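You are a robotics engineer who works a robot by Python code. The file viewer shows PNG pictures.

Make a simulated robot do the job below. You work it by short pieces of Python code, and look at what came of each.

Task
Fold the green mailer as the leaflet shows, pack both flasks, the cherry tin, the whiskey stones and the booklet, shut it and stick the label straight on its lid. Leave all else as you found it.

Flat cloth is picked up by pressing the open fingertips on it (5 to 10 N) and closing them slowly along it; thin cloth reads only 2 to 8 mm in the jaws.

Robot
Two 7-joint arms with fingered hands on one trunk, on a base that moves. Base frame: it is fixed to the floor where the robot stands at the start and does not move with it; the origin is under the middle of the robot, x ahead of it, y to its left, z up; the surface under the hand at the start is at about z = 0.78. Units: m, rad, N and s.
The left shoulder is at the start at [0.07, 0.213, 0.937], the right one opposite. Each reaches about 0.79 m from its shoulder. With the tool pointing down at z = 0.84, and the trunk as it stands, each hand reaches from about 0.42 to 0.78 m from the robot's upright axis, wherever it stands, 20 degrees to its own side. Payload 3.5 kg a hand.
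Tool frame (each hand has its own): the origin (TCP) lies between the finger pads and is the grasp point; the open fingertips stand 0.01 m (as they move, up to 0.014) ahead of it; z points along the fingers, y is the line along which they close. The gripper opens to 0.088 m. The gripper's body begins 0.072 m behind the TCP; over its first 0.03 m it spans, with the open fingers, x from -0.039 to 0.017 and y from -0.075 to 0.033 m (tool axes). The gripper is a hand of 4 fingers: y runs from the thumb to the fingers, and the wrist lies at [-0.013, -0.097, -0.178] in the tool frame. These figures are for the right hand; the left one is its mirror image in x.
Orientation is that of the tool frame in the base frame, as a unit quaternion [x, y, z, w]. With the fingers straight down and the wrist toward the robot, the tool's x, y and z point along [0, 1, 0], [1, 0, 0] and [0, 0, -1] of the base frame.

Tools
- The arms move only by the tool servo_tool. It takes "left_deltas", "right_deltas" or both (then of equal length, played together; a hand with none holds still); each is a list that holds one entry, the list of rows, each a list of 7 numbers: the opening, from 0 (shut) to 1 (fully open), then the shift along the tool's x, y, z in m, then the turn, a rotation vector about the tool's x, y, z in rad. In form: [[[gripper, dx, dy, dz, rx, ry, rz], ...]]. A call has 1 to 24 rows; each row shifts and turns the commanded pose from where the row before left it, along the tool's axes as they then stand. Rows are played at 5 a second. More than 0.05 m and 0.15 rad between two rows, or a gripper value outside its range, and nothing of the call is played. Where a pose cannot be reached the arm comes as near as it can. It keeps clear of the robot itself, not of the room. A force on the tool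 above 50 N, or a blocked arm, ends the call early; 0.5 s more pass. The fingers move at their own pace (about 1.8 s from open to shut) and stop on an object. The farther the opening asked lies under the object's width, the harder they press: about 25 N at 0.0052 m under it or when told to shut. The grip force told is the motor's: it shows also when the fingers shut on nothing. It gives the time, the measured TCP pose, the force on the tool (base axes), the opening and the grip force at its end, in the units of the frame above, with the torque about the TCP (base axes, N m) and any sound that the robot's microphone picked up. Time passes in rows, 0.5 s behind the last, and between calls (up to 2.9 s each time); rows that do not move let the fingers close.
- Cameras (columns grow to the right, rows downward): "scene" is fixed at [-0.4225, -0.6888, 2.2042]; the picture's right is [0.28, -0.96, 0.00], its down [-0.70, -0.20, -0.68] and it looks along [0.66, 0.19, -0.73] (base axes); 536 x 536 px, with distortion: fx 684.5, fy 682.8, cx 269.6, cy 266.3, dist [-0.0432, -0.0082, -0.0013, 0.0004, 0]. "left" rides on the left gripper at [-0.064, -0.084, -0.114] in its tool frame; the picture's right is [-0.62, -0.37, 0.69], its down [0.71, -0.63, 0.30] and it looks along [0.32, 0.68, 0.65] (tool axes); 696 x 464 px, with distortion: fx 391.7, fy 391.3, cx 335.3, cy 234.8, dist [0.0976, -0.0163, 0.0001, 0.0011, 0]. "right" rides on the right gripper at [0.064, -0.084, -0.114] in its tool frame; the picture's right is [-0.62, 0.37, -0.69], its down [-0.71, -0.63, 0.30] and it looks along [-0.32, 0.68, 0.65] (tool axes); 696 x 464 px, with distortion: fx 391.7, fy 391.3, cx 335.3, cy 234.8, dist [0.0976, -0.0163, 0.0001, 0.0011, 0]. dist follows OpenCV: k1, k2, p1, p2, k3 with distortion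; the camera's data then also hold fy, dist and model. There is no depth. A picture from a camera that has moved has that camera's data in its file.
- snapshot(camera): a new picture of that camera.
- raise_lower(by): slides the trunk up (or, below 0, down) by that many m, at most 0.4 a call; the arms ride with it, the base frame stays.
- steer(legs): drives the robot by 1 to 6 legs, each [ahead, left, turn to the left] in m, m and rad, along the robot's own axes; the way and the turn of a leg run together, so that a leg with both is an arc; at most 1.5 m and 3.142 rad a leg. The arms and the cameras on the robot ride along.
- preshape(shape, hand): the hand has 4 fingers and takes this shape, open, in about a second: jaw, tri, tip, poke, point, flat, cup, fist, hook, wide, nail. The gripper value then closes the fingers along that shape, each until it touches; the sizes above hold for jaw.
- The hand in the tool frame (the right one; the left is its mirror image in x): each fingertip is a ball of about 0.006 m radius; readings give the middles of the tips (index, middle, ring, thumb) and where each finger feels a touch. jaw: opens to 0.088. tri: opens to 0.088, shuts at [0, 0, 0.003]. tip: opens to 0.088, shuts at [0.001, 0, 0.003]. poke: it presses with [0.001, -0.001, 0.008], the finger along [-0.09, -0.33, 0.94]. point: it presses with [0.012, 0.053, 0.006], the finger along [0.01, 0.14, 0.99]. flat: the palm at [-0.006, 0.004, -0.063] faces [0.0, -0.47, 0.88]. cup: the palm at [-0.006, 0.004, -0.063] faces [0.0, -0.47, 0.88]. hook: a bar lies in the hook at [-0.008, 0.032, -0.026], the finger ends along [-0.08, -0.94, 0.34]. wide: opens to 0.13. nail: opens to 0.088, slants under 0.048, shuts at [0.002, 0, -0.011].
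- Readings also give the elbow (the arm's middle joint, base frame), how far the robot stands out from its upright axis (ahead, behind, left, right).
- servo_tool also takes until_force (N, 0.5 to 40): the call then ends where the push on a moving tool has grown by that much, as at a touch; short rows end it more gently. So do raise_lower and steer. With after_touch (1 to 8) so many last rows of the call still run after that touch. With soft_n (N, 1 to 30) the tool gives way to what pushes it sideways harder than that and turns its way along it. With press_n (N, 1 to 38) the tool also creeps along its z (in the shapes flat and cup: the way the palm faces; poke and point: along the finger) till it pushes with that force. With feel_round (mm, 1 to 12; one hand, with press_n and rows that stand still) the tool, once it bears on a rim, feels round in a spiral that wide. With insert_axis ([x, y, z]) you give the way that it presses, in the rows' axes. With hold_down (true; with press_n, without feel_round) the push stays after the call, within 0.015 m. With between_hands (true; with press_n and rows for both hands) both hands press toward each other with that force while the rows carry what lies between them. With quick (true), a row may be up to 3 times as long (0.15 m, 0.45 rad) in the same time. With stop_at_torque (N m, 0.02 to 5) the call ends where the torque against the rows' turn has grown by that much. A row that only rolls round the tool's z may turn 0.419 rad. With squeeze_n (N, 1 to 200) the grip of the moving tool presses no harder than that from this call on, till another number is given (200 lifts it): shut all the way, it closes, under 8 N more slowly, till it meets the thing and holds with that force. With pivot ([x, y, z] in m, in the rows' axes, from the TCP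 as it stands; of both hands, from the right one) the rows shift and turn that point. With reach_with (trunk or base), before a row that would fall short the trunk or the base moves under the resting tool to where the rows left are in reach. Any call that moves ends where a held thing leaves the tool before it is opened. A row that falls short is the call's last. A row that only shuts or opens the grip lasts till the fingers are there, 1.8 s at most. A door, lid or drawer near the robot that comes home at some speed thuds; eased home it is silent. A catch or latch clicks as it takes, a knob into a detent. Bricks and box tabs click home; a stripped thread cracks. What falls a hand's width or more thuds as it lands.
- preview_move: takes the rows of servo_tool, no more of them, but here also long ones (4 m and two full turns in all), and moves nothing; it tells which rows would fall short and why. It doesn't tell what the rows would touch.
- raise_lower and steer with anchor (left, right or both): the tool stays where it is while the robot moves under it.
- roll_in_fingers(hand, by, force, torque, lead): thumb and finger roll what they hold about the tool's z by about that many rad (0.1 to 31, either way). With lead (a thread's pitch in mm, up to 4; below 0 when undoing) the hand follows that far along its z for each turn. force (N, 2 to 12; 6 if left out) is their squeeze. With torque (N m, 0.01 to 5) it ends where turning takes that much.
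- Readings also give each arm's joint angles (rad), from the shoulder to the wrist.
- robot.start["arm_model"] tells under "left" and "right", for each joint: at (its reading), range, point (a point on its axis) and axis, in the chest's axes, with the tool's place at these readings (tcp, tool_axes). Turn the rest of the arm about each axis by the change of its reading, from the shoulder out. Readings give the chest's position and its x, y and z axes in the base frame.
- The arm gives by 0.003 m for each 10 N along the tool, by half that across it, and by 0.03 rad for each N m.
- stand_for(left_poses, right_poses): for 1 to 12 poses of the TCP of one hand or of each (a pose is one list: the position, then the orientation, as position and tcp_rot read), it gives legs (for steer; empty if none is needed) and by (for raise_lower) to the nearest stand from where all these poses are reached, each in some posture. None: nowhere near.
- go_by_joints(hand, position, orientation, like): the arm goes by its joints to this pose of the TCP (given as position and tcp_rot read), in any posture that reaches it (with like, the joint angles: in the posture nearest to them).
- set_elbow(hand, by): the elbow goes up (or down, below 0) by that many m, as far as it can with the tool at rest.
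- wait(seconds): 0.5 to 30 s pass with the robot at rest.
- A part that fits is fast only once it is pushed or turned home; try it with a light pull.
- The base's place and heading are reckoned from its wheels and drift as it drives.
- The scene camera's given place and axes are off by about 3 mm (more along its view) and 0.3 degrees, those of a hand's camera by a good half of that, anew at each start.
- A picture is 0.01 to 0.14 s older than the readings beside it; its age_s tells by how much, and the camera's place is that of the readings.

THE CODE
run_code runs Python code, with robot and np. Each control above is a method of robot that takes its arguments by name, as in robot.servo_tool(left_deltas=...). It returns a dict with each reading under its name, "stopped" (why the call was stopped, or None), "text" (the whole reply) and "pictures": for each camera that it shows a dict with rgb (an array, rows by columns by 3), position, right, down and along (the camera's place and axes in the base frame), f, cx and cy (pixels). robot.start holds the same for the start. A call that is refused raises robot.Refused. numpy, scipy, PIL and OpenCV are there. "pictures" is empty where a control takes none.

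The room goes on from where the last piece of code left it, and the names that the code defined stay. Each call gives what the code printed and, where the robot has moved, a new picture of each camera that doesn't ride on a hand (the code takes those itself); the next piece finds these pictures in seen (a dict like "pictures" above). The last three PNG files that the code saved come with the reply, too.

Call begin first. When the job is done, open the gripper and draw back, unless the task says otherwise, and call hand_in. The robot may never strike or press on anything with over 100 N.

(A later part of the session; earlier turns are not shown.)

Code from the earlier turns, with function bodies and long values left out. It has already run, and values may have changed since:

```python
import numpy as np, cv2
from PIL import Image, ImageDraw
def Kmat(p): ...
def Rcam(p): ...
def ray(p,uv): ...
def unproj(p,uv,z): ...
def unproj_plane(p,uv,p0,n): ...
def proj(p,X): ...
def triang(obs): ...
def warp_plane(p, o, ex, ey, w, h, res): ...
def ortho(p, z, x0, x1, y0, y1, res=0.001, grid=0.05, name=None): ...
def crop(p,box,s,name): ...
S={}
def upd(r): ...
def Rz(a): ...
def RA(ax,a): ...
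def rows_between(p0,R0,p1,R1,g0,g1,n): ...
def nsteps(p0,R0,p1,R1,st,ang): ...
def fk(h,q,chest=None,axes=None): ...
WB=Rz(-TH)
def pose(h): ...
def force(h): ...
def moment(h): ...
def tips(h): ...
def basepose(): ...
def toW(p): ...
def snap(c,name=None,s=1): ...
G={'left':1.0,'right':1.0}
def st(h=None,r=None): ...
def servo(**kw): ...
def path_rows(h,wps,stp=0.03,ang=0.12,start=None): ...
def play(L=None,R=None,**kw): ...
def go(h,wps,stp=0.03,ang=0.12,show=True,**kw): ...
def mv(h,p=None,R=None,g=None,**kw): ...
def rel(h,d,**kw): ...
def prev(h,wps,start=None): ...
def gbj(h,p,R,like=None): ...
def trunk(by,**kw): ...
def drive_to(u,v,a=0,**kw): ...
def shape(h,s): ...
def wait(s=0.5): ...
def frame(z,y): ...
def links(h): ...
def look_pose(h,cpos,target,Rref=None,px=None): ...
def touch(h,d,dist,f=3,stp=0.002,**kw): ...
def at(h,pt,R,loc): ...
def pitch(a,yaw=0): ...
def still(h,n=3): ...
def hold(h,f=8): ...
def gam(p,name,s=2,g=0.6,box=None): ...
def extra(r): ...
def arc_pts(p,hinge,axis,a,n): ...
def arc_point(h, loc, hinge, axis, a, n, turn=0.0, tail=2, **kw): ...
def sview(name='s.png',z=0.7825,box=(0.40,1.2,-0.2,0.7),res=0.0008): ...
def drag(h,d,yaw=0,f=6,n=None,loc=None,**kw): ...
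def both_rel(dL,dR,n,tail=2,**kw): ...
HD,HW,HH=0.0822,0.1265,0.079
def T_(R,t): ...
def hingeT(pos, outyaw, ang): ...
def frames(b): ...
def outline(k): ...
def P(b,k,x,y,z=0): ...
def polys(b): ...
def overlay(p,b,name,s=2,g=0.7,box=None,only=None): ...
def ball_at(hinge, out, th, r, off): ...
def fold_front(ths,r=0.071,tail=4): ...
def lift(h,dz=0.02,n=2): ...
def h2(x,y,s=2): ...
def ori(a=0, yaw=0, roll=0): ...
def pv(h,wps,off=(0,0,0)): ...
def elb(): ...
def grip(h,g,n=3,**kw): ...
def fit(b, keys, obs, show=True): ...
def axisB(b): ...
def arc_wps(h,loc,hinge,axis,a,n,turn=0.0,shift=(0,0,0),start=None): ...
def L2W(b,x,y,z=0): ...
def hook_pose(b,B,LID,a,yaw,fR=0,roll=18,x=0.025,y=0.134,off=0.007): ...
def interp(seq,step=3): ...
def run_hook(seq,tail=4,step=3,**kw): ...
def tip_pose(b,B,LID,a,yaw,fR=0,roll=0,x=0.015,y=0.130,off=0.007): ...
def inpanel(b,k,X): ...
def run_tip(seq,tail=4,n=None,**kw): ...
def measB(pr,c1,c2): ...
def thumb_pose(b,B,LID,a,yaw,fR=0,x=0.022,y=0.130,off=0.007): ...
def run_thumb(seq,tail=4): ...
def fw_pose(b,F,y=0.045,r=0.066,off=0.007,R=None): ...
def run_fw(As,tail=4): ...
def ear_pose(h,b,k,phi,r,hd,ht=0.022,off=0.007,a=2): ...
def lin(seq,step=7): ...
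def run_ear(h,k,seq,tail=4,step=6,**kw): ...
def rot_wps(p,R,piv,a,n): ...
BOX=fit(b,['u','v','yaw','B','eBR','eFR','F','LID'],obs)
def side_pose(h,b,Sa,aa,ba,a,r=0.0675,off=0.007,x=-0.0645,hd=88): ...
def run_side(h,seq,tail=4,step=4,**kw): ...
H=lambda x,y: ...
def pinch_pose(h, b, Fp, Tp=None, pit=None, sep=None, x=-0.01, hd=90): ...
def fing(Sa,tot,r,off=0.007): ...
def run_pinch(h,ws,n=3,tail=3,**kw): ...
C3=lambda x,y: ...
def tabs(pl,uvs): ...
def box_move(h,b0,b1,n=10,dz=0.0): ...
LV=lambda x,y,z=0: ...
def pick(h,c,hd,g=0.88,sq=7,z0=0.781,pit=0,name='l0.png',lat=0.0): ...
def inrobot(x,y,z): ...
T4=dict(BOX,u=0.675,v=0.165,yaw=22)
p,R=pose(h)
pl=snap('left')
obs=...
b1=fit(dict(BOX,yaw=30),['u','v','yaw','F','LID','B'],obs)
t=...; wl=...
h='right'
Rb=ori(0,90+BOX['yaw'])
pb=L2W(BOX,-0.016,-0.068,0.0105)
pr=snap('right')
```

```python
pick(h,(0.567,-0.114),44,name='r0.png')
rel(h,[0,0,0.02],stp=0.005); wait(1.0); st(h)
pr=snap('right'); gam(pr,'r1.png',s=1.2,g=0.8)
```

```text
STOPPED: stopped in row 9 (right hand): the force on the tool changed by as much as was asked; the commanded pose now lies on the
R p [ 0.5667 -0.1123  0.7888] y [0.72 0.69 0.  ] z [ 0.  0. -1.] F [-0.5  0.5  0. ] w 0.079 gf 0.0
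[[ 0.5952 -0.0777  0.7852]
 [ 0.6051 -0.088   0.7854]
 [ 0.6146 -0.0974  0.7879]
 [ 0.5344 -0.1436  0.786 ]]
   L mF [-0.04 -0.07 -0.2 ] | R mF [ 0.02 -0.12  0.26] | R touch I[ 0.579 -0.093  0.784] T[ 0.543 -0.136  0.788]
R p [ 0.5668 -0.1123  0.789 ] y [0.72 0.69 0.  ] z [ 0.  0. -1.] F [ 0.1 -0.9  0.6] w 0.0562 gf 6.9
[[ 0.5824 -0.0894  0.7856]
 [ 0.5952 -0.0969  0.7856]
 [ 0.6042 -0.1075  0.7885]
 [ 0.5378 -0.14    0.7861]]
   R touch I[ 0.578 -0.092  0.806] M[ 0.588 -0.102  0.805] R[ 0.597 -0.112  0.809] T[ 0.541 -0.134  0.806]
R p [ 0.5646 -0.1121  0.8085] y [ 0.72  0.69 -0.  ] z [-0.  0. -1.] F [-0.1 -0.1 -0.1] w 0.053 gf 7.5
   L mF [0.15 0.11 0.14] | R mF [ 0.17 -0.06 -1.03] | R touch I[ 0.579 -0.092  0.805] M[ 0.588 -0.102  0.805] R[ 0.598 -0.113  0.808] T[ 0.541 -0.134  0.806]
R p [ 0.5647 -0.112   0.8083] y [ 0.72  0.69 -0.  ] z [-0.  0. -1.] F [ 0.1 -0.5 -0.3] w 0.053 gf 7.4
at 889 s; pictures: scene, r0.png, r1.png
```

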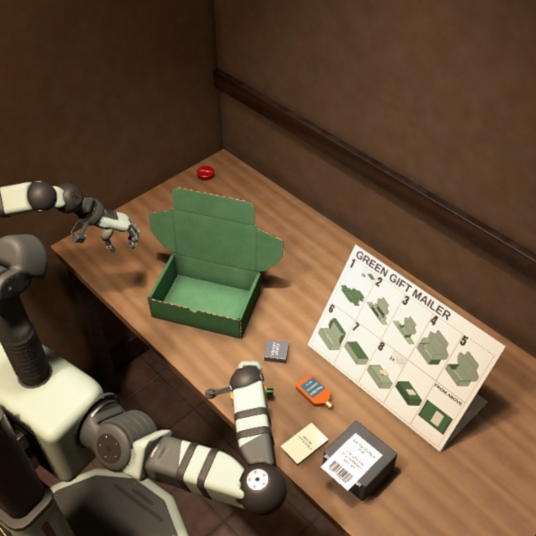

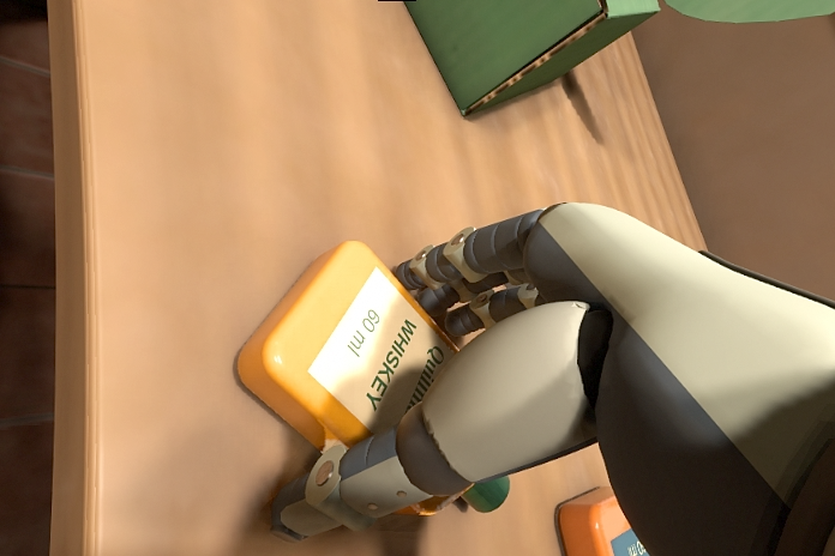

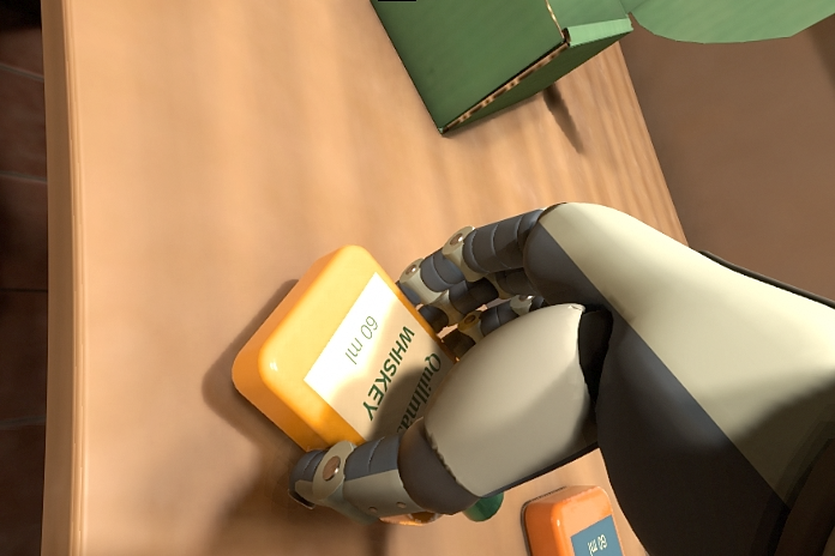

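```python
wl=[(np.array([0.60,-0.09,0.835]),ori(0,80)),(np.array([0.64,-0.03,0.888]),ori(0,105)),(L2W(BOX,-0.016,-0.064,0.106),Rb)]
t=pv(h,wl); assert t.startswith('every'),t
r=go(h,wl,stp=0.015,ang=0.08); assert not r['stopped']
r=mv(h,L2W(BOX,-0.016,-0.064,0.06),Rb,stp=0.01,until_force=2); elb()
pr=snap('right'); overlay(pr,BOX,'r1.png',s=1.3); pl=snap('left'); overlay(pl,BOX,'l1.png',s=1.3)
print([inpanel(BOX,'base',t) for t in tips(h)])
```

```text
R touch I[ 0.626 -0.02   0.878] M[ 0.64  -0.018  0.879] R[ 0.654 -0.015  0.882] T[ 0.642 -0.075  0.878]
   R touch I[0.686 0.13  0.884] M[0.698 0.137 0.886] R[0.71  0.144 0.889] T[0.717 0.083 0.885]
R p [0.7012 0.112  0.8889] y [-0.48  0.88  0.  ] z [-0. -0. -1.] F [-0.3 -1.2 -0.9] w 0.052 gf 6.7
   R touch I[0.689 0.126 0.837] M[0.701 0.133 0.837] R[0.713 0.141 0.841] T[0.72  0.079 0.838]
R p [0.7033 0.1087 0.8405] y [-0.48  0.88 -0.  ] z [ 0. -0. -1.] F [ 1.2  0.3 -0.5] w 0.0518 gf 7.0
elbows [0.22  0.501 1.197] [ 0.512 -0.11   1.093]
[array([-0.0203, -0.0403,  0.0546]), array([-0.0064, -0.039 ,  0.0554]), array([ 0.0078, -0.0388,  0.0589]), array([-0.0164, -0.1042,  0.056 ])]
at 898 s; pictures: scene, r1.png, l1.png
```

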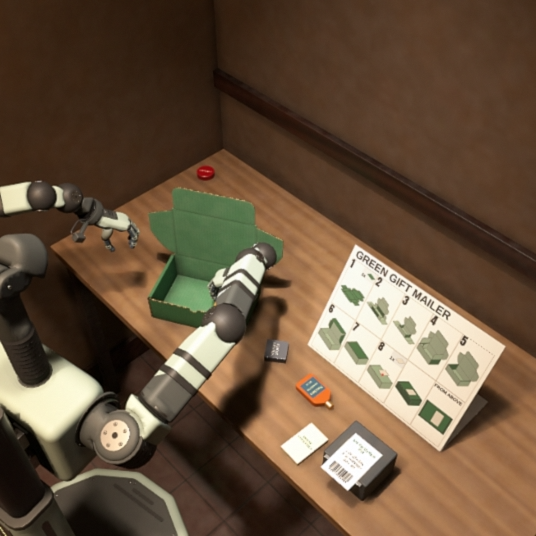

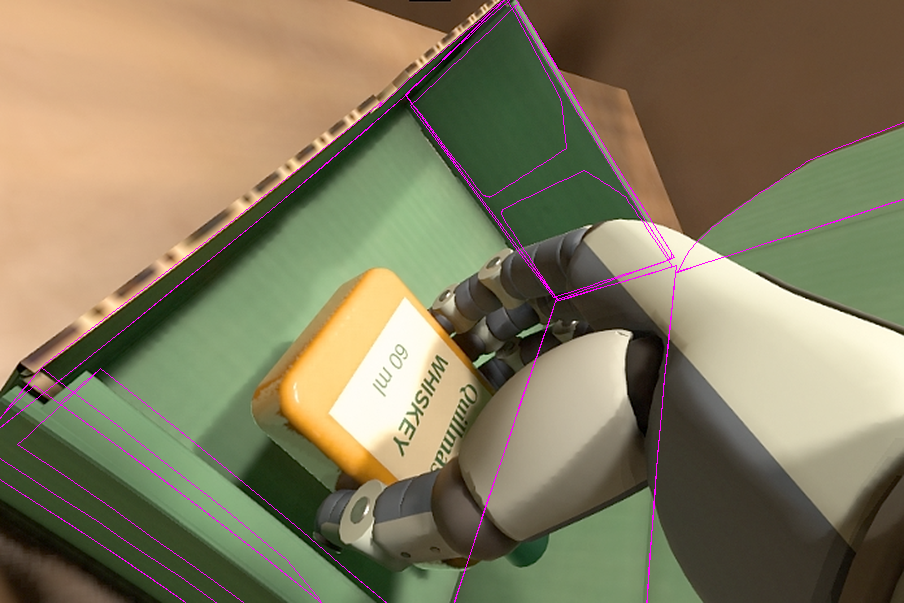

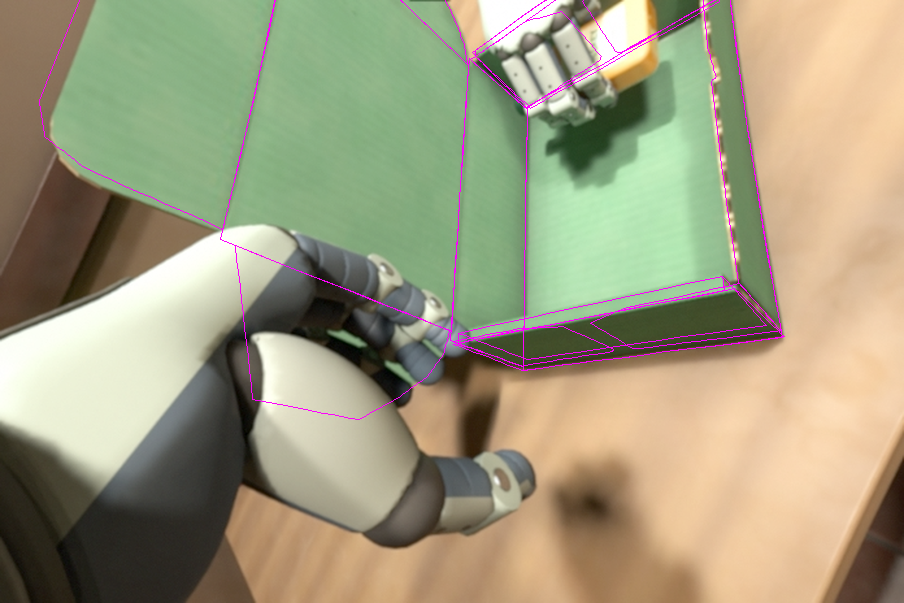

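```python
def setdown(h,x,y,R,zf=0.0,dopen=0.011,shift=0.003,f=1.5):
    r=mv(h,L2W(BOX,x,y,zf+0.022),R,stp=0.006,until_force=2.5)
    if not r['stopped']:
        mv(h,L2W(BOX,x,y,zf+0.018),R,show=False)
        r=mv(h,L2W(BOX,x,y,zf+0.004),R,stp=0.001,until_force=f)
    print('tips',[np.round(inpanel(BOX,'base',t),3) for t in tips(h)])
    return r
def release(h,dopen=0.012,shift=0.003,up=0.05):
    w=S[h+'_grip_width']; p,R=pose(h)
    go(h,[(p+R.apply([0,shift,-0.001]),None,min(1,(w+dopen)/0.088),2)]); grip(h,G[h],n=2)
    r=rel(h,[0,0,up],stp=0.01); return r
r=setdown(h,-0.016,-0.064,Rb)
z=inpanel(BOX,'base',pose(h)[0])[2]; print(z); assert z<0.013
release(h)
pr=snap('right'); overlay(pr,BOX,'r1.png',s=1.3); pl=snap('left'); overlay(pl,BOX,'l1.png',s=1.3)
```

```text
R touch I[0.686 0.132 0.8  ] M[0.698 0.137 0.8  ] R[0.71  0.146 0.805] T[0.716 0.085 0.801]
R p [0.7009 0.1135 0.8043] y [-0.47  0.88 -0.  ] z [-0. -0. -1.] F [ 0.1 -0.  -0.8] w 0.0518 gf 6.9
   R touch I[0.684 0.127 0.796] M[0.697 0.133 0.797] R[0.709 0.141 0.8  ] T[0.716 0.08  0.797]
  STOPPED: stopped in row 9 (right hand): the force on the tool changed by as much as was asked; the commanded pose now lies on the
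   R touch I[0.687 0.129 0.791] M[0.7   0.136 0.791] R[0.712 0.144 0.795] T[0.718 0.082 0.792]
R p [0.7027 0.1114 0.7945] y [-0.48  0.88 -0.  ] z [-0. -0. -1.] F [ 0.3 -0.4 -0.4] w 0.0516 gf 6.8
tips [array([-0.02 , -0.038,  0.009]), array([-0.006, -0.036,  0.009]), array([ 0.009, -0.036,  0.013]), array([-0.016, -0.102,  0.01 ])]
0.012500000000000178
R p [0.7001 0.115  0.7944] y [-0.48  0.88 -0.  ] z [-0. -0. -1.] F [ 0.  -1.  -0.4] w 0.0605 gf 0.1
   L mF [ 0.22  0.32 -0.09] | R mF [-0.14 -0.16 -0.43]
R p [0.7001 0.1148 0.7944] y [-0.48  0.88 -0.  ] z [-0. -0. -1.] F [-0.3 -0.1  0.1] w 0.0659 gf 0.1
R p [0.6996 0.113  0.8448] y [-0.48  0.88 -0.  ] z [-0. -0. -1.] F [-0.5  0.5  0.2] w 0.0653 gf 0.0
at 906 s; pictures: scene, r1.png, l1.png
```

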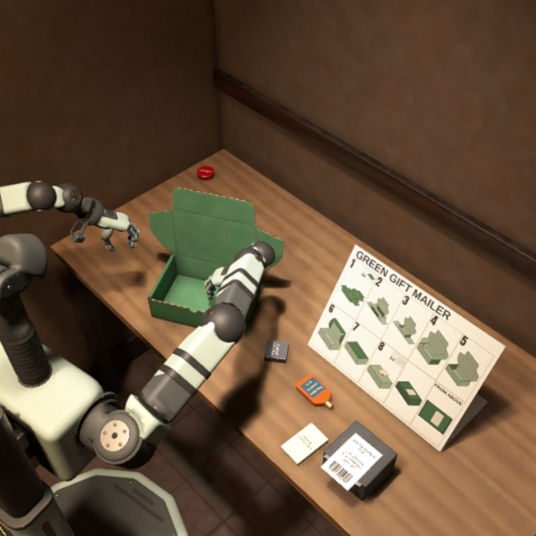

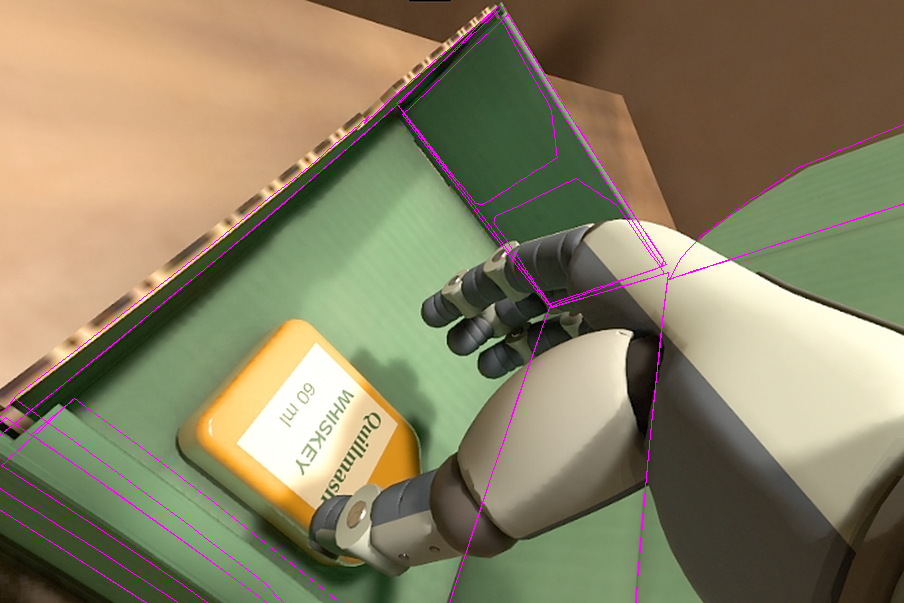

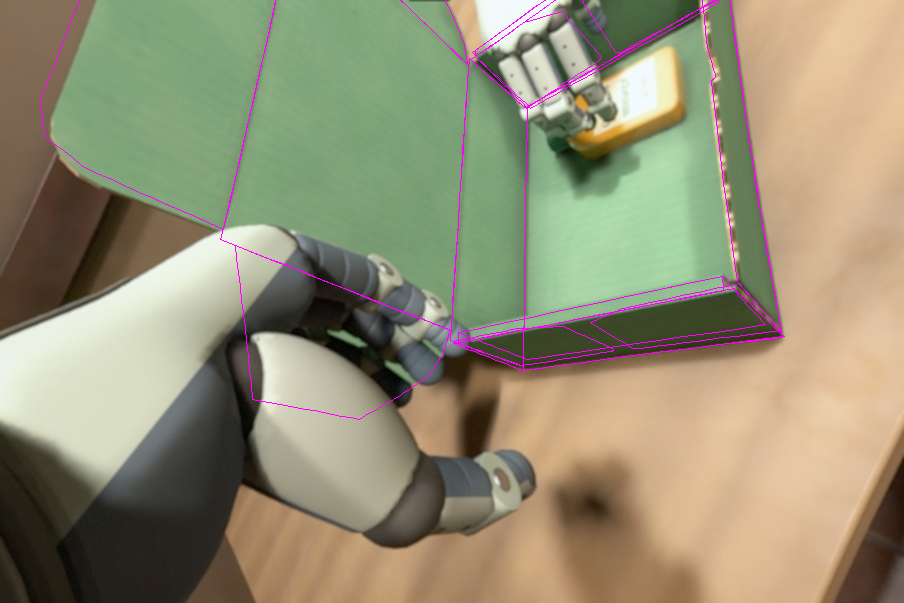

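```python
def boxortho(p,z=0.80,name='o.png',res=0.0003,m=0.02):
    w,hh=2*(HW+m),2*(HD+m)
    im=warp_plane(p,L2W(BOX,HD+m,HW+m,z-BOX['z']),LV(0,-1),LV(-1,0),w,hh,res); I=Image.fromarray(im); D=ImageDraw.Draw(I)
    for x in np.arange(-0.08,0.081,0.02):
        D.text((2,(HD+m-x)/res-5),'%.2f'%x,fill=(255,255,0))
        for y in np.arange(-0.12,0.121,0.02):
            a,b=(HW+m-y)/res,(HD+m-x)/res; D.line([a-3,b,a+3,b],fill=(255,255,0)); D.line([a,b-3,a,b+3],fill=(255,255,0))
    for y in np.arange(-0.12,0.121,0.02): D.text(((HW+m-y)/res-12,2),'%.2f'%y,fill=(255,255,0))
    I.save(name)
p,R=pose(h)
wl=[(p+[0,0,0.055],R),(np.array([0.64,-0.04,0.90]),ori(0,90)),(np.array([0.685,-0.24,0.875]),ori(0,0))]
t=pv(h,wl); assert t.startswith('every'),t
go(h,wl); elb()
pl=snap('left'); boxortho(pl,0.801,'a.png')
pr=snap('right'); gam(pr,'r1.png',s=1.2,g=0.8); ortho(pr,0.799,0.62,0.76,-0.3,-0.14,res=0.0003,name='o.png')
```

```text
R p [ 0.6844 -0.2368  0.8738] y [ 1.   -0.    0.01] z [ 0.01  0.   -1.  ] F [ 0.5  0.2 -0.5] w 0.0653 gf 0.1
elbows [0.224 0.504 1.195] [ 0.359 -0.38   1.092]
at 912 s; pictures: scene, a.png, r1.png, o.png
```

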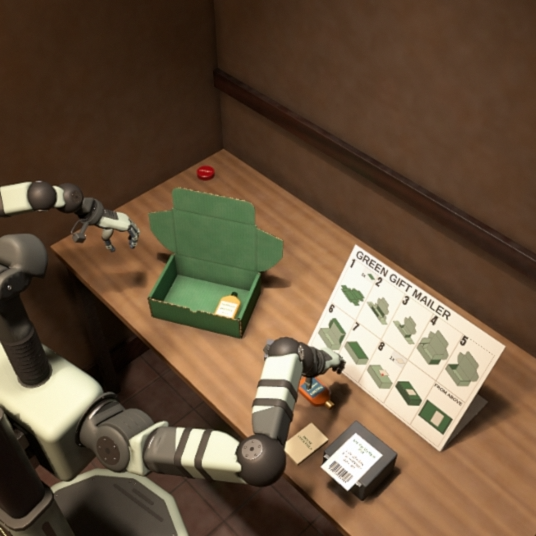

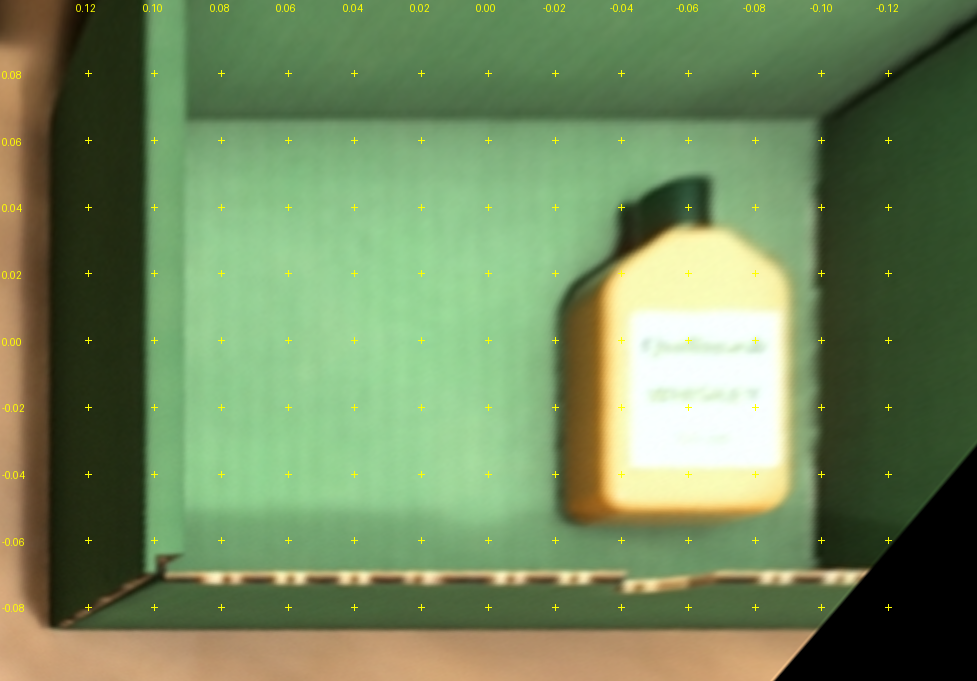

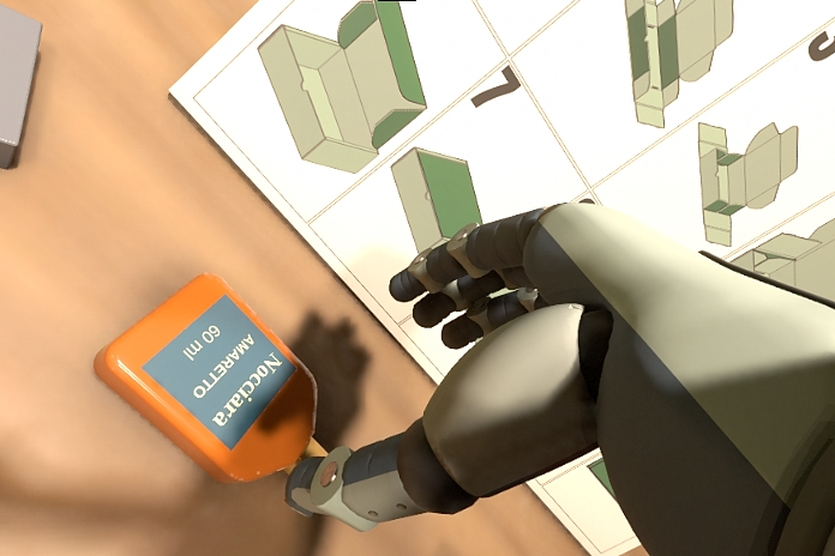

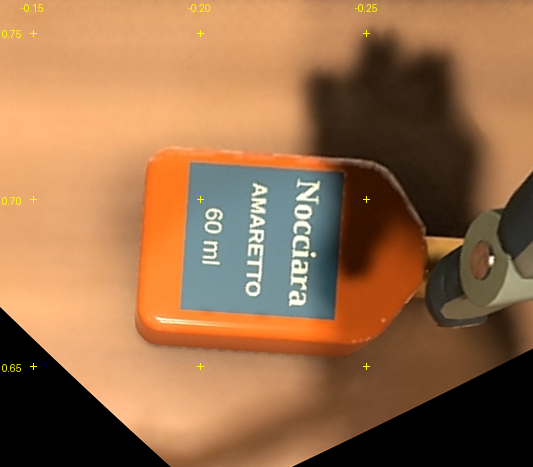

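```python
pick(h,(0.6875,-0.2195),-3.5,name='r0.png')
rel(h,[0,0,0.02],stp=0.005); wait(1.0); st(h)
assert 0.048<S['right_grip_width']<0.058
wl=[(np.array([0.67,-0.2,0.835]),ori(0,10)),(np.array([0.62,-0.11,0.84]),ori(0,70)),(np.array([0.64,-0.03,0.888]),ori(0,105)),(L2W(BOX,-0.016,0.0,0.106),Rb),(L2W(BOX,-0.015,0.011,0.095),Rb)]
t=pv(h,wl); assert t.startswith('every'),t
r=go(h,wl,stp=0.015,ang=0.08); assert not r['stopped']
r=mv(h,L2W(BOX,-0.015,0.011,0.04),Rb,stp=0.01,until_force=2); elb()
pr=snap('right'); overlay(pr,BOX,'r1.png',s=1.3); pl=snap('left'); overlay(pl,BOX,'l1.png',s=1.3)
print([inpanel(BOX,'base',t) for t in tips(h)])
```

```text
STOPPED: stopped in row 10 (right hand): the force on the tool changed by as much as was asked; the commanded pose now lies on th
   R touch M[ 0.733 -0.228  0.78 ]
R p [ 0.6873 -0.2192  0.7904] y [ 1.   -0.07 -0.  ] z [-0.  0. -1.] F [-0.7 -1.1 -0.1] w 0.078 gf 0.0
[[ 0.7321 -0.2173  0.7864]
 [ 0.7308 -0.2311  0.787 ]
 [ 0.7304 -0.2456  0.7901]
 [ 0.6422 -0.2163  0.7875]]
   L mF [-0.01 -0.22 -0.09] | R mF [ 0.24 -0.04  0.57] | R touch I[ 0.715 -0.216  0.786] M[ 0.715 -0.228  0.784] R[ 0.712 -0.244  0.79 ] T[ 0.659 -0.217  0.787]
R p [ 0.6874 -0.2191  0.7906] y [ 1.   -0.07 -0.  ] z [-0.  0. -1.] F [ 1.6 -0.3  0.6] w 0.0532 gf 6.8
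[[ 0.7186 -0.2151  0.7866]
 [ 0.7176 -0.2299  0.7881]
 [ 0.7167 -0.2437  0.7906]
 [ 0.6536 -0.2167  0.788 ]]
   R touch I[ 0.715 -0.215  0.805] M[ 0.714 -0.229  0.806] R[ 0.711 -0.243  0.809] T[ 0.658 -0.216  0.806]
R p [ 0.6877 -0.2184  0.8091] y [ 1.   -0.07 -0.  ] z [-0.  0. -1.] F [ 0.8 -0.1 -1.6] w 0.0533 gf 7.0
   L mF [-0.06  0.23 -0.14] | R mF [ 0.26  0.12 -0.81] | R touch I[ 0.714 -0.215  0.805] M[ 0.713 -0.228  0.806] R[ 0.711 -0.243  0.808] T[ 0.658 -0.216  0.806]
R p [ 0.6878 -0.2183  0.8087] y [ 1.   -0.07 -0.01] z [-0.01  0.   -1.  ] F [-0.7 -0.3 -0.8] w 0.0533 gf 6.7
   R touch I[ 0.627 -0.057  0.854] M[ 0.641 -0.058  0.855] R[ 0.655 -0.06   0.859] T[ 0.626 -0.112  0.856]
   R touch I[0.649 0.195 0.876] M[0.661 0.201 0.877] R[0.674 0.207 0.879] T[0.68  0.147 0.876]
R p [0.6661 0.1738 0.8791] y [-0.48  0.88 -0.01] z [ 0.   -0.01 -1.  ] F [ 0.1 -0.5 -1.4] w 0.0525 gf 7.0
   R touch I[0.648 0.201 0.818] M[0.661 0.208 0.817] R[0.672 0.213 0.821] T[0.68  0.154 0.817]
R p [0.665  0.1803 0.8202] y [-0.48  0.88  0.  ] z [-0.01  0.   -1.  ] F [-0.4 -0.9 -1.6] w 0.0501 gf 7.5
elbows [0.219 0.502 1.19 ] [ 0.511 -0.086  1.088]
[array([-0.0196,  0.0445,  0.0355]), array([-0.0045,  0.0444,  0.0339]), array([0.0081, 0.044 , 0.0383]), array([-0.016 , -0.0202,  0.0357])]
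at 935 s; pictures: scene, r0.png, r1.png, l1.png
```

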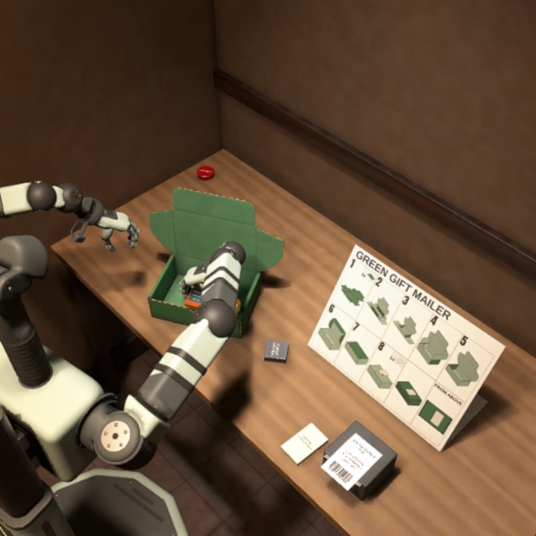

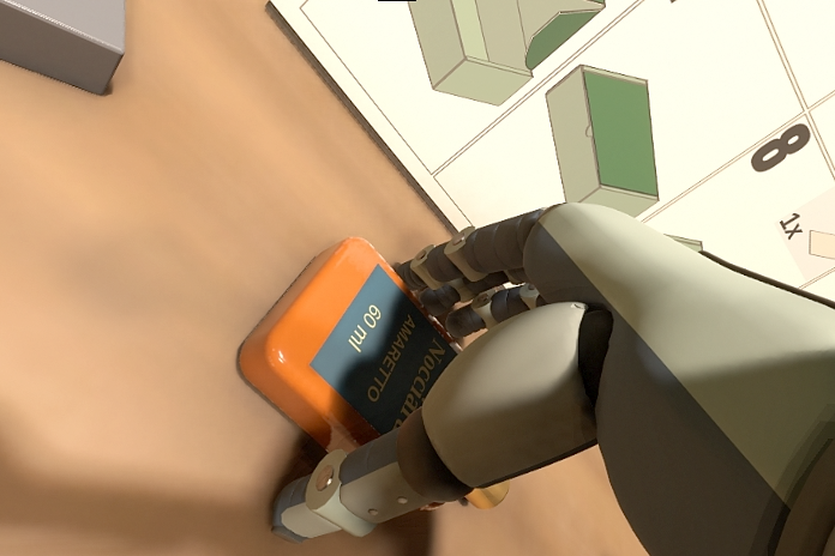

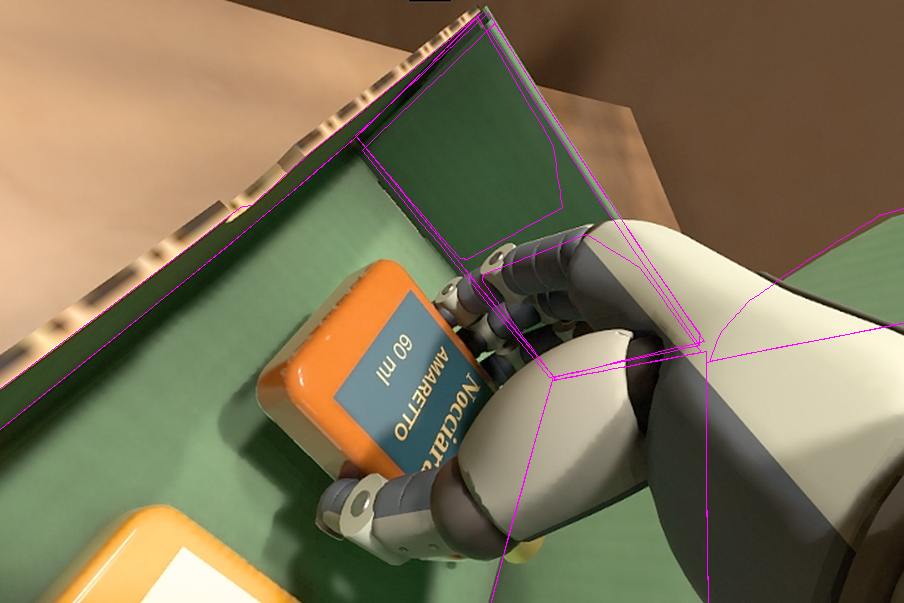

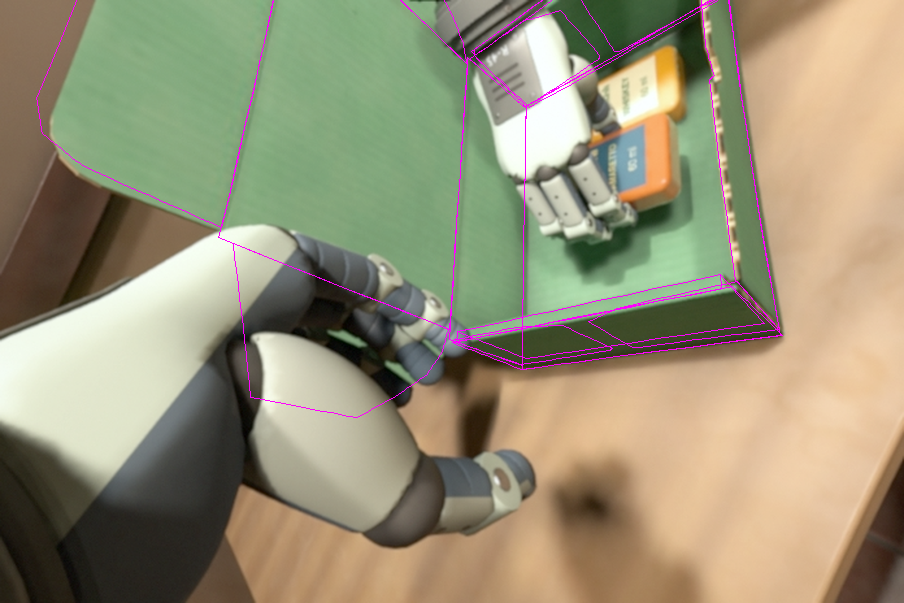

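```python
r=setdown(h,-0.015,0.009,Rb)
z=inpanel(BOX,'base',pose(h)[0])[2]; print(z); assert z<0.018
w=S[h+'_grip_width']; p,R=pose(h)
go(h,[(p+R.apply([0,0.003,-0.001]),None,0.75,2)]); grip(h,G[h],n=2)
ft=tips(h)[1]; p,R=pose(h); axx=LV(-1,0)
wps=[(ft+RA(axx,4*(k+1)).apply(p-ft)+[0,0,0.0005*(k+1)],RA(axx,4*(k+1))*R,None,1) for k in range(5)]
go(h,wps); print([np.round(inpanel(BOX,'base',t),3) for t in tips(h)])
pl=snap('left'); overlay(pl,BOX,'l0.png',s=1.3)
```

```text
R touch I[0.652 0.196 0.803] M[0.663 0.203 0.802] R[0.677 0.208 0.805] T[0.682 0.149 0.803]
R p [0.668  0.1758 0.8051] y [-0.48  0.88 -0.  ] z [ 0.01 -0.   -1.  ] F [ 0.3 -1.1 -0.6] w 0.0505 gf 7.6
   R touch I[0.649 0.195 0.797] M[0.662 0.203 0.797] R[0.675 0.209 0.8  ] T[0.681 0.149 0.798]
  STOPPED: stopped in row 9 (right hand): the force on the tool changed by as much as was asked; the commanded pose now lies on the
   R touch I[0.649 0.196 0.79 ] M[0.662 0.202 0.79 ] R[0.675 0.208 0.794] T[0.681 0.149 0.79 ]
R p [0.6664 0.1757 0.793 ] y [-0.47  0.88  0.  ] z [-0. -0. -1.] F [ 0.4 -0.3 -0.1] w 0.0511 gf 7.4
tips [array([-0.02 ,  0.04 ,  0.008]), array([-0.007,  0.039,  0.008]), array([0.007, 0.039, 0.011]), array([-0.017, -0.024,  0.007])]
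0.011000000000000232
R p [0.6661 0.1789 0.7945] y [-0.47  0.88  0.  ] z [-0. -0. -1.] F [-0.3 -0.8 -0.1] w 0.0587 gf 0.0
   L mF [ 0.3   0.24 -0.03] | R mF [-0.01 -0.1   0.42]
R p [0.6664 0.1779 0.7947] y [-0.47  0.88  0.  ] z [-0. -0. -1.] F [ 0.9  0.6 -0.2] w 0.0662 gf 0.1
R p [0.6634 0.1812 0.8105] y [-0.44  0.83 -0.34] z [ 0.16 -0.3  -0.94] F [ 0.4 -0.5 -0.1] w 0.0661 gf 0.1
[array([-0.02 ,  0.051,  0.013]), array([-0.007,  0.05 ,  0.012]), array([0.008, 0.052, 0.015]), array([-0.017, -0.024,  0.04 ])]
at 942 s; pictures: scene, l0.png
```

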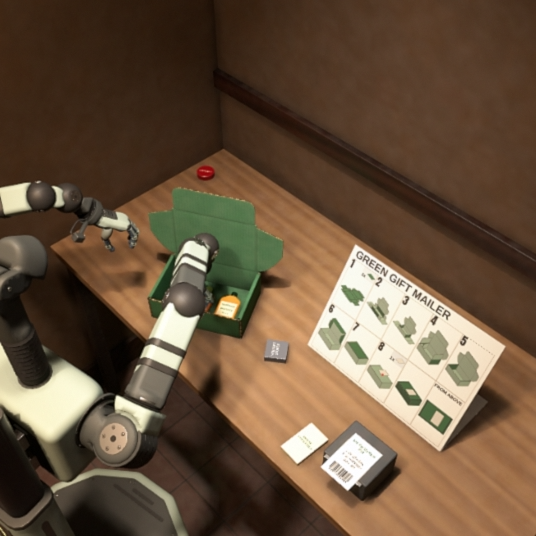

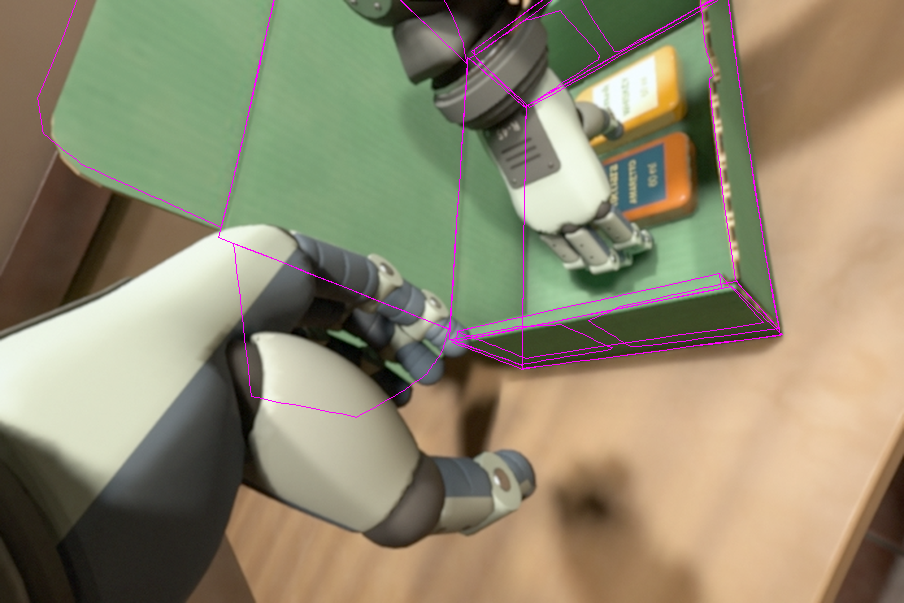

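```python
p,R=pose(h)
r=mv(h,p+LV(0,-0.034,-0.001),R,stp=0.003,until_force=3); print([np.round(inpanel(BOX,'base',t),3) for t in tips(h)])
p,R=pose(h)
wl=[(p+LV(0,0.006,0.002),R),(p+LV(-0.005,0.004,0.10),ori(-5,90+BOX['yaw'])),(np.array([0.60,-0.06,0.93]),ori(0,85)),(np.array([0.55,-0.24,0.93]),ori(0,35))]
t=pv(h,wl); assert t.startswith('every'),t
go(h,wl); elb()
pl=snap('left'); boxortho(pl,0.801,'a.png')
pr=snap('right'); gam(pr,'r1.png',s=1.2,g=0.8)
```

```text
R touch M[0.673 0.184 0.791]
R p [0.6792 0.1535 0.8077] y [-0.44  0.83 -0.34] z [ 0.16 -0.3  -0.94] F [-0.4  0.   0.6] w 0.0658 gf 0.1
[array([-0.019,  0.019,  0.01 ]), array([-0.006,  0.019,  0.009]), array([0.008, 0.02 , 0.012]), array([-0.016, -0.055,  0.037])]
R p [ 0.5497 -0.2419  0.9325] y [0.82 0.58 0.  ] z [ 0. -0. -1.] F [-0.3  0.7 -0.7] w 0.0658 gf 0.0
elbows [0.224 0.5   1.193] [ 0.349 -0.14   1.265]
at 951 s; pictures: scene, a.png, r1.png
```

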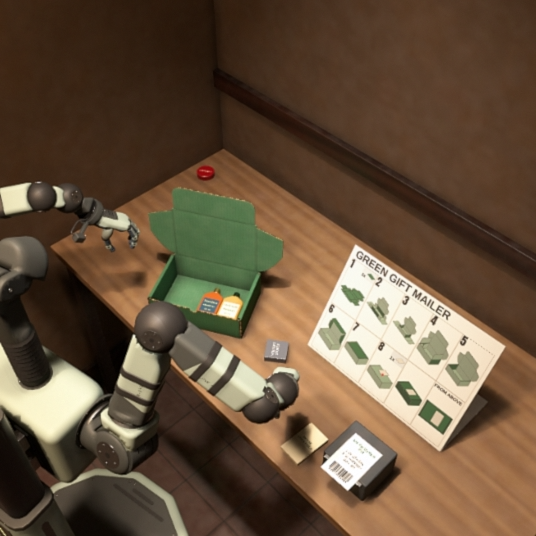

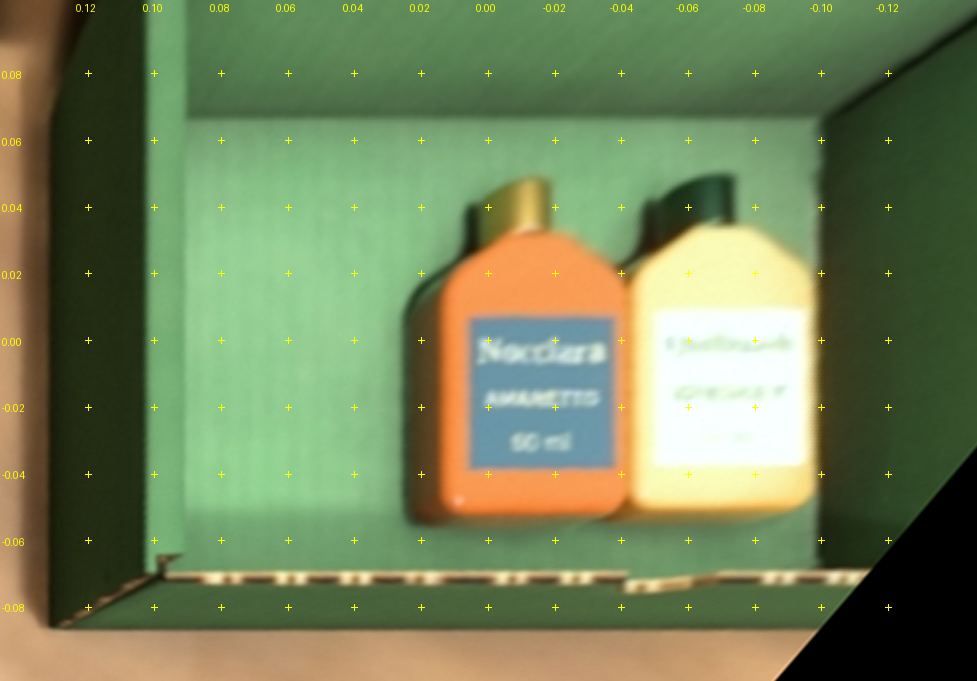

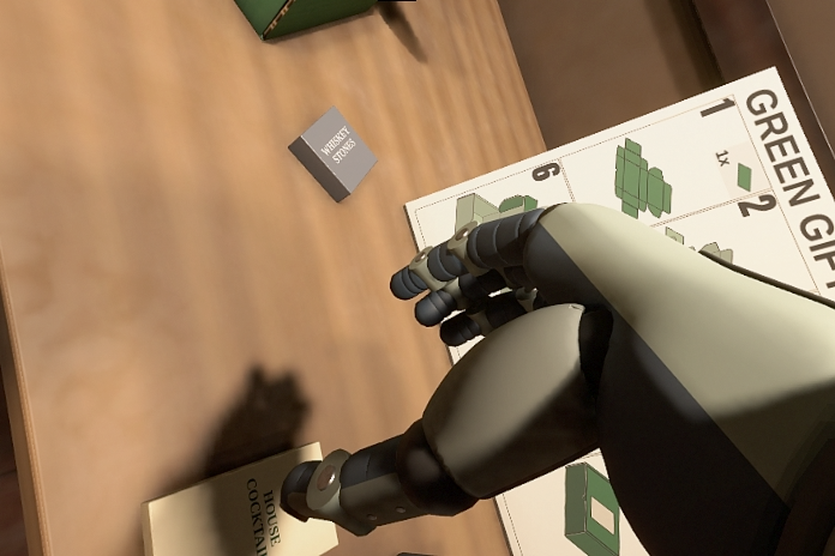

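```python
h='left'
drive_to(0.02,0.15,0); st(); elb()
Rt=ori(3,5)
for q,R_ in [((0.55,0.42,0.95),ori(0,-10)),((0.61,0.50,0.92),Rt),((0.68,0.51,0.89),Rt),((0.73,0.51,0.87),Rt)]:
    t=pv(h,[(np.array(q),R_)]); 
    if not t.startswith('every'): print(t); break
    mv(h,q,R_,g=0.9); elb()
    if WB.apply(S['left_elbow'])[1]>0.585: break
print(links(h))
pl=snap('left'); gam(pl,'l1.png',s=1.2,g=0.7)
```

```text
base [ 0.0202  0.147  -0.8408]
L p [0.4913 0.316  0.9873] y [ 0.81 -0.59 -0.  ] z [-0.  0. -1.] F [ 0.4  0.3 -0.5] w 0.036 gf 0.1
R p [ 0.3764 -0.2404  0.934 ] y [0.91 0.41 0.  ] z [ 0.   -0.01 -1.  ] F [0.5 0.5 0.3] w 0.0658 gf 0.1
elbows [0.199 0.551 1.193] [ 0.201 -0.103  1.265]
L p [0.551  0.4216 0.9483] y [ 0.98 -0.17 -0.  ] z [-0. -0. -1.] F [ 0.6 -0.2  0.3] w 0.078 gf 0.1
elbows [0.211 0.559 1.178] [ 0.201 -0.103  1.265]
L p [0.6099 0.4984 0.9207] y [0.99 0.09 0.05] z [ 0.05  0.   -1.  ] F [-0.   0.2  0.4] w 0.078 gf 0.1
elbows [0.237 0.557 1.159] [ 0.201 -0.103  1.265]
L p [0.6804 0.51   0.89  ] y [0.99 0.09 0.05] z [ 0.05  0.   -1.  ] F [ 0.4  0.3 -0.5] w 0.078 gf 0.1
elbows [0.295 0.524 1.132] [ 0.199 -0.103  1.267]
L p [0.7295 0.5111 0.8719] y [0.99 0.09 0.05] z [ 0.05  0.01 -1.  ] F [1.  0.  0.1] w 0.078 gf 0.2
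elbows [0.341 0.482 1.098] [ 0.199 -0.103  1.267]
[[0.0934 0.2905 0.9925]
 [0.0944 0.358  0.9925]
 [0.1634 0.3993 1.0296]
 [0.3423 0.481  1.0988]
 [0.5652 0.487  1.0827]
 [0.6209 0.5133 1.0448]
 [0.6563 0.5167 1.0029]]
at 959 s; pictures: scene, l1.png
```

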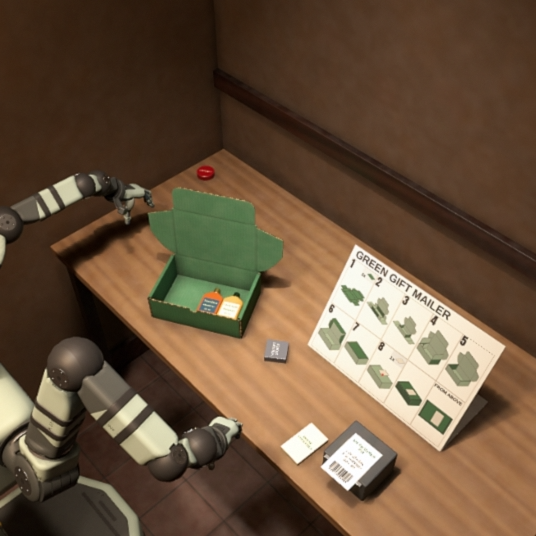

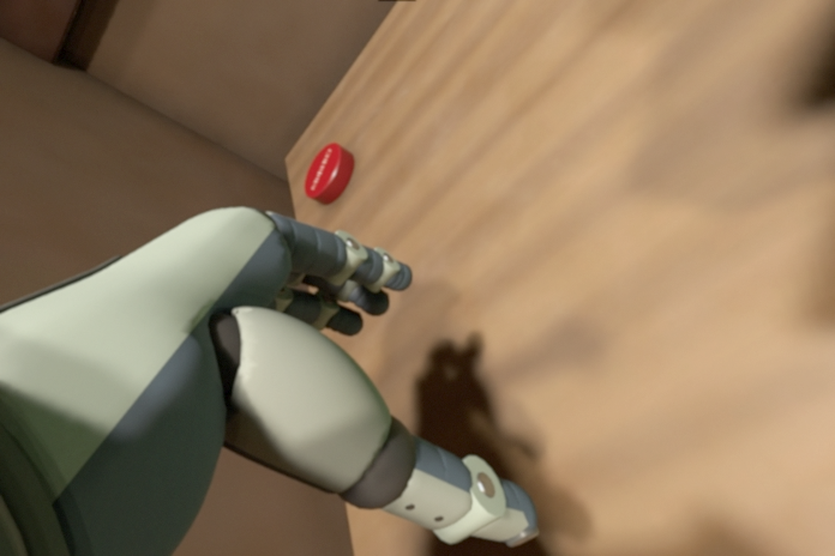

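```python
drive_to(0.03,0.215,-0.84); r=drive_to(0.285,0.215,-0.84); st(); elb()
pl=snap('left'); gam(pl,'l1.png',s=1.2,g=0.7); ortho(pl,0.800,0.95,1.15,0.5,0.72,res=0.0003,name='o.png')
```

```text
base [ 0.0293  0.212  -0.8408]
base [ 0.3012  0.2178 -1.0127]
L p [1.0108 0.5758 0.8708] y [0.99 0.09 0.05] z [ 0.05  0.01 -1.  ] F [ 0.2 -0.3  0.6] w 0.078 gf 0.2
R p [ 0.6538 -0.1721  0.9324] y [0.91 0.4  0.  ] z [ 0. -0. -1.] F [0.  0.  0.2] w 0.0658 gf 0.1
elbows [0.621 0.546 1.099] [ 0.479 -0.034  1.266]
at 963 s; pictures: scene, l1.png, o.png
```

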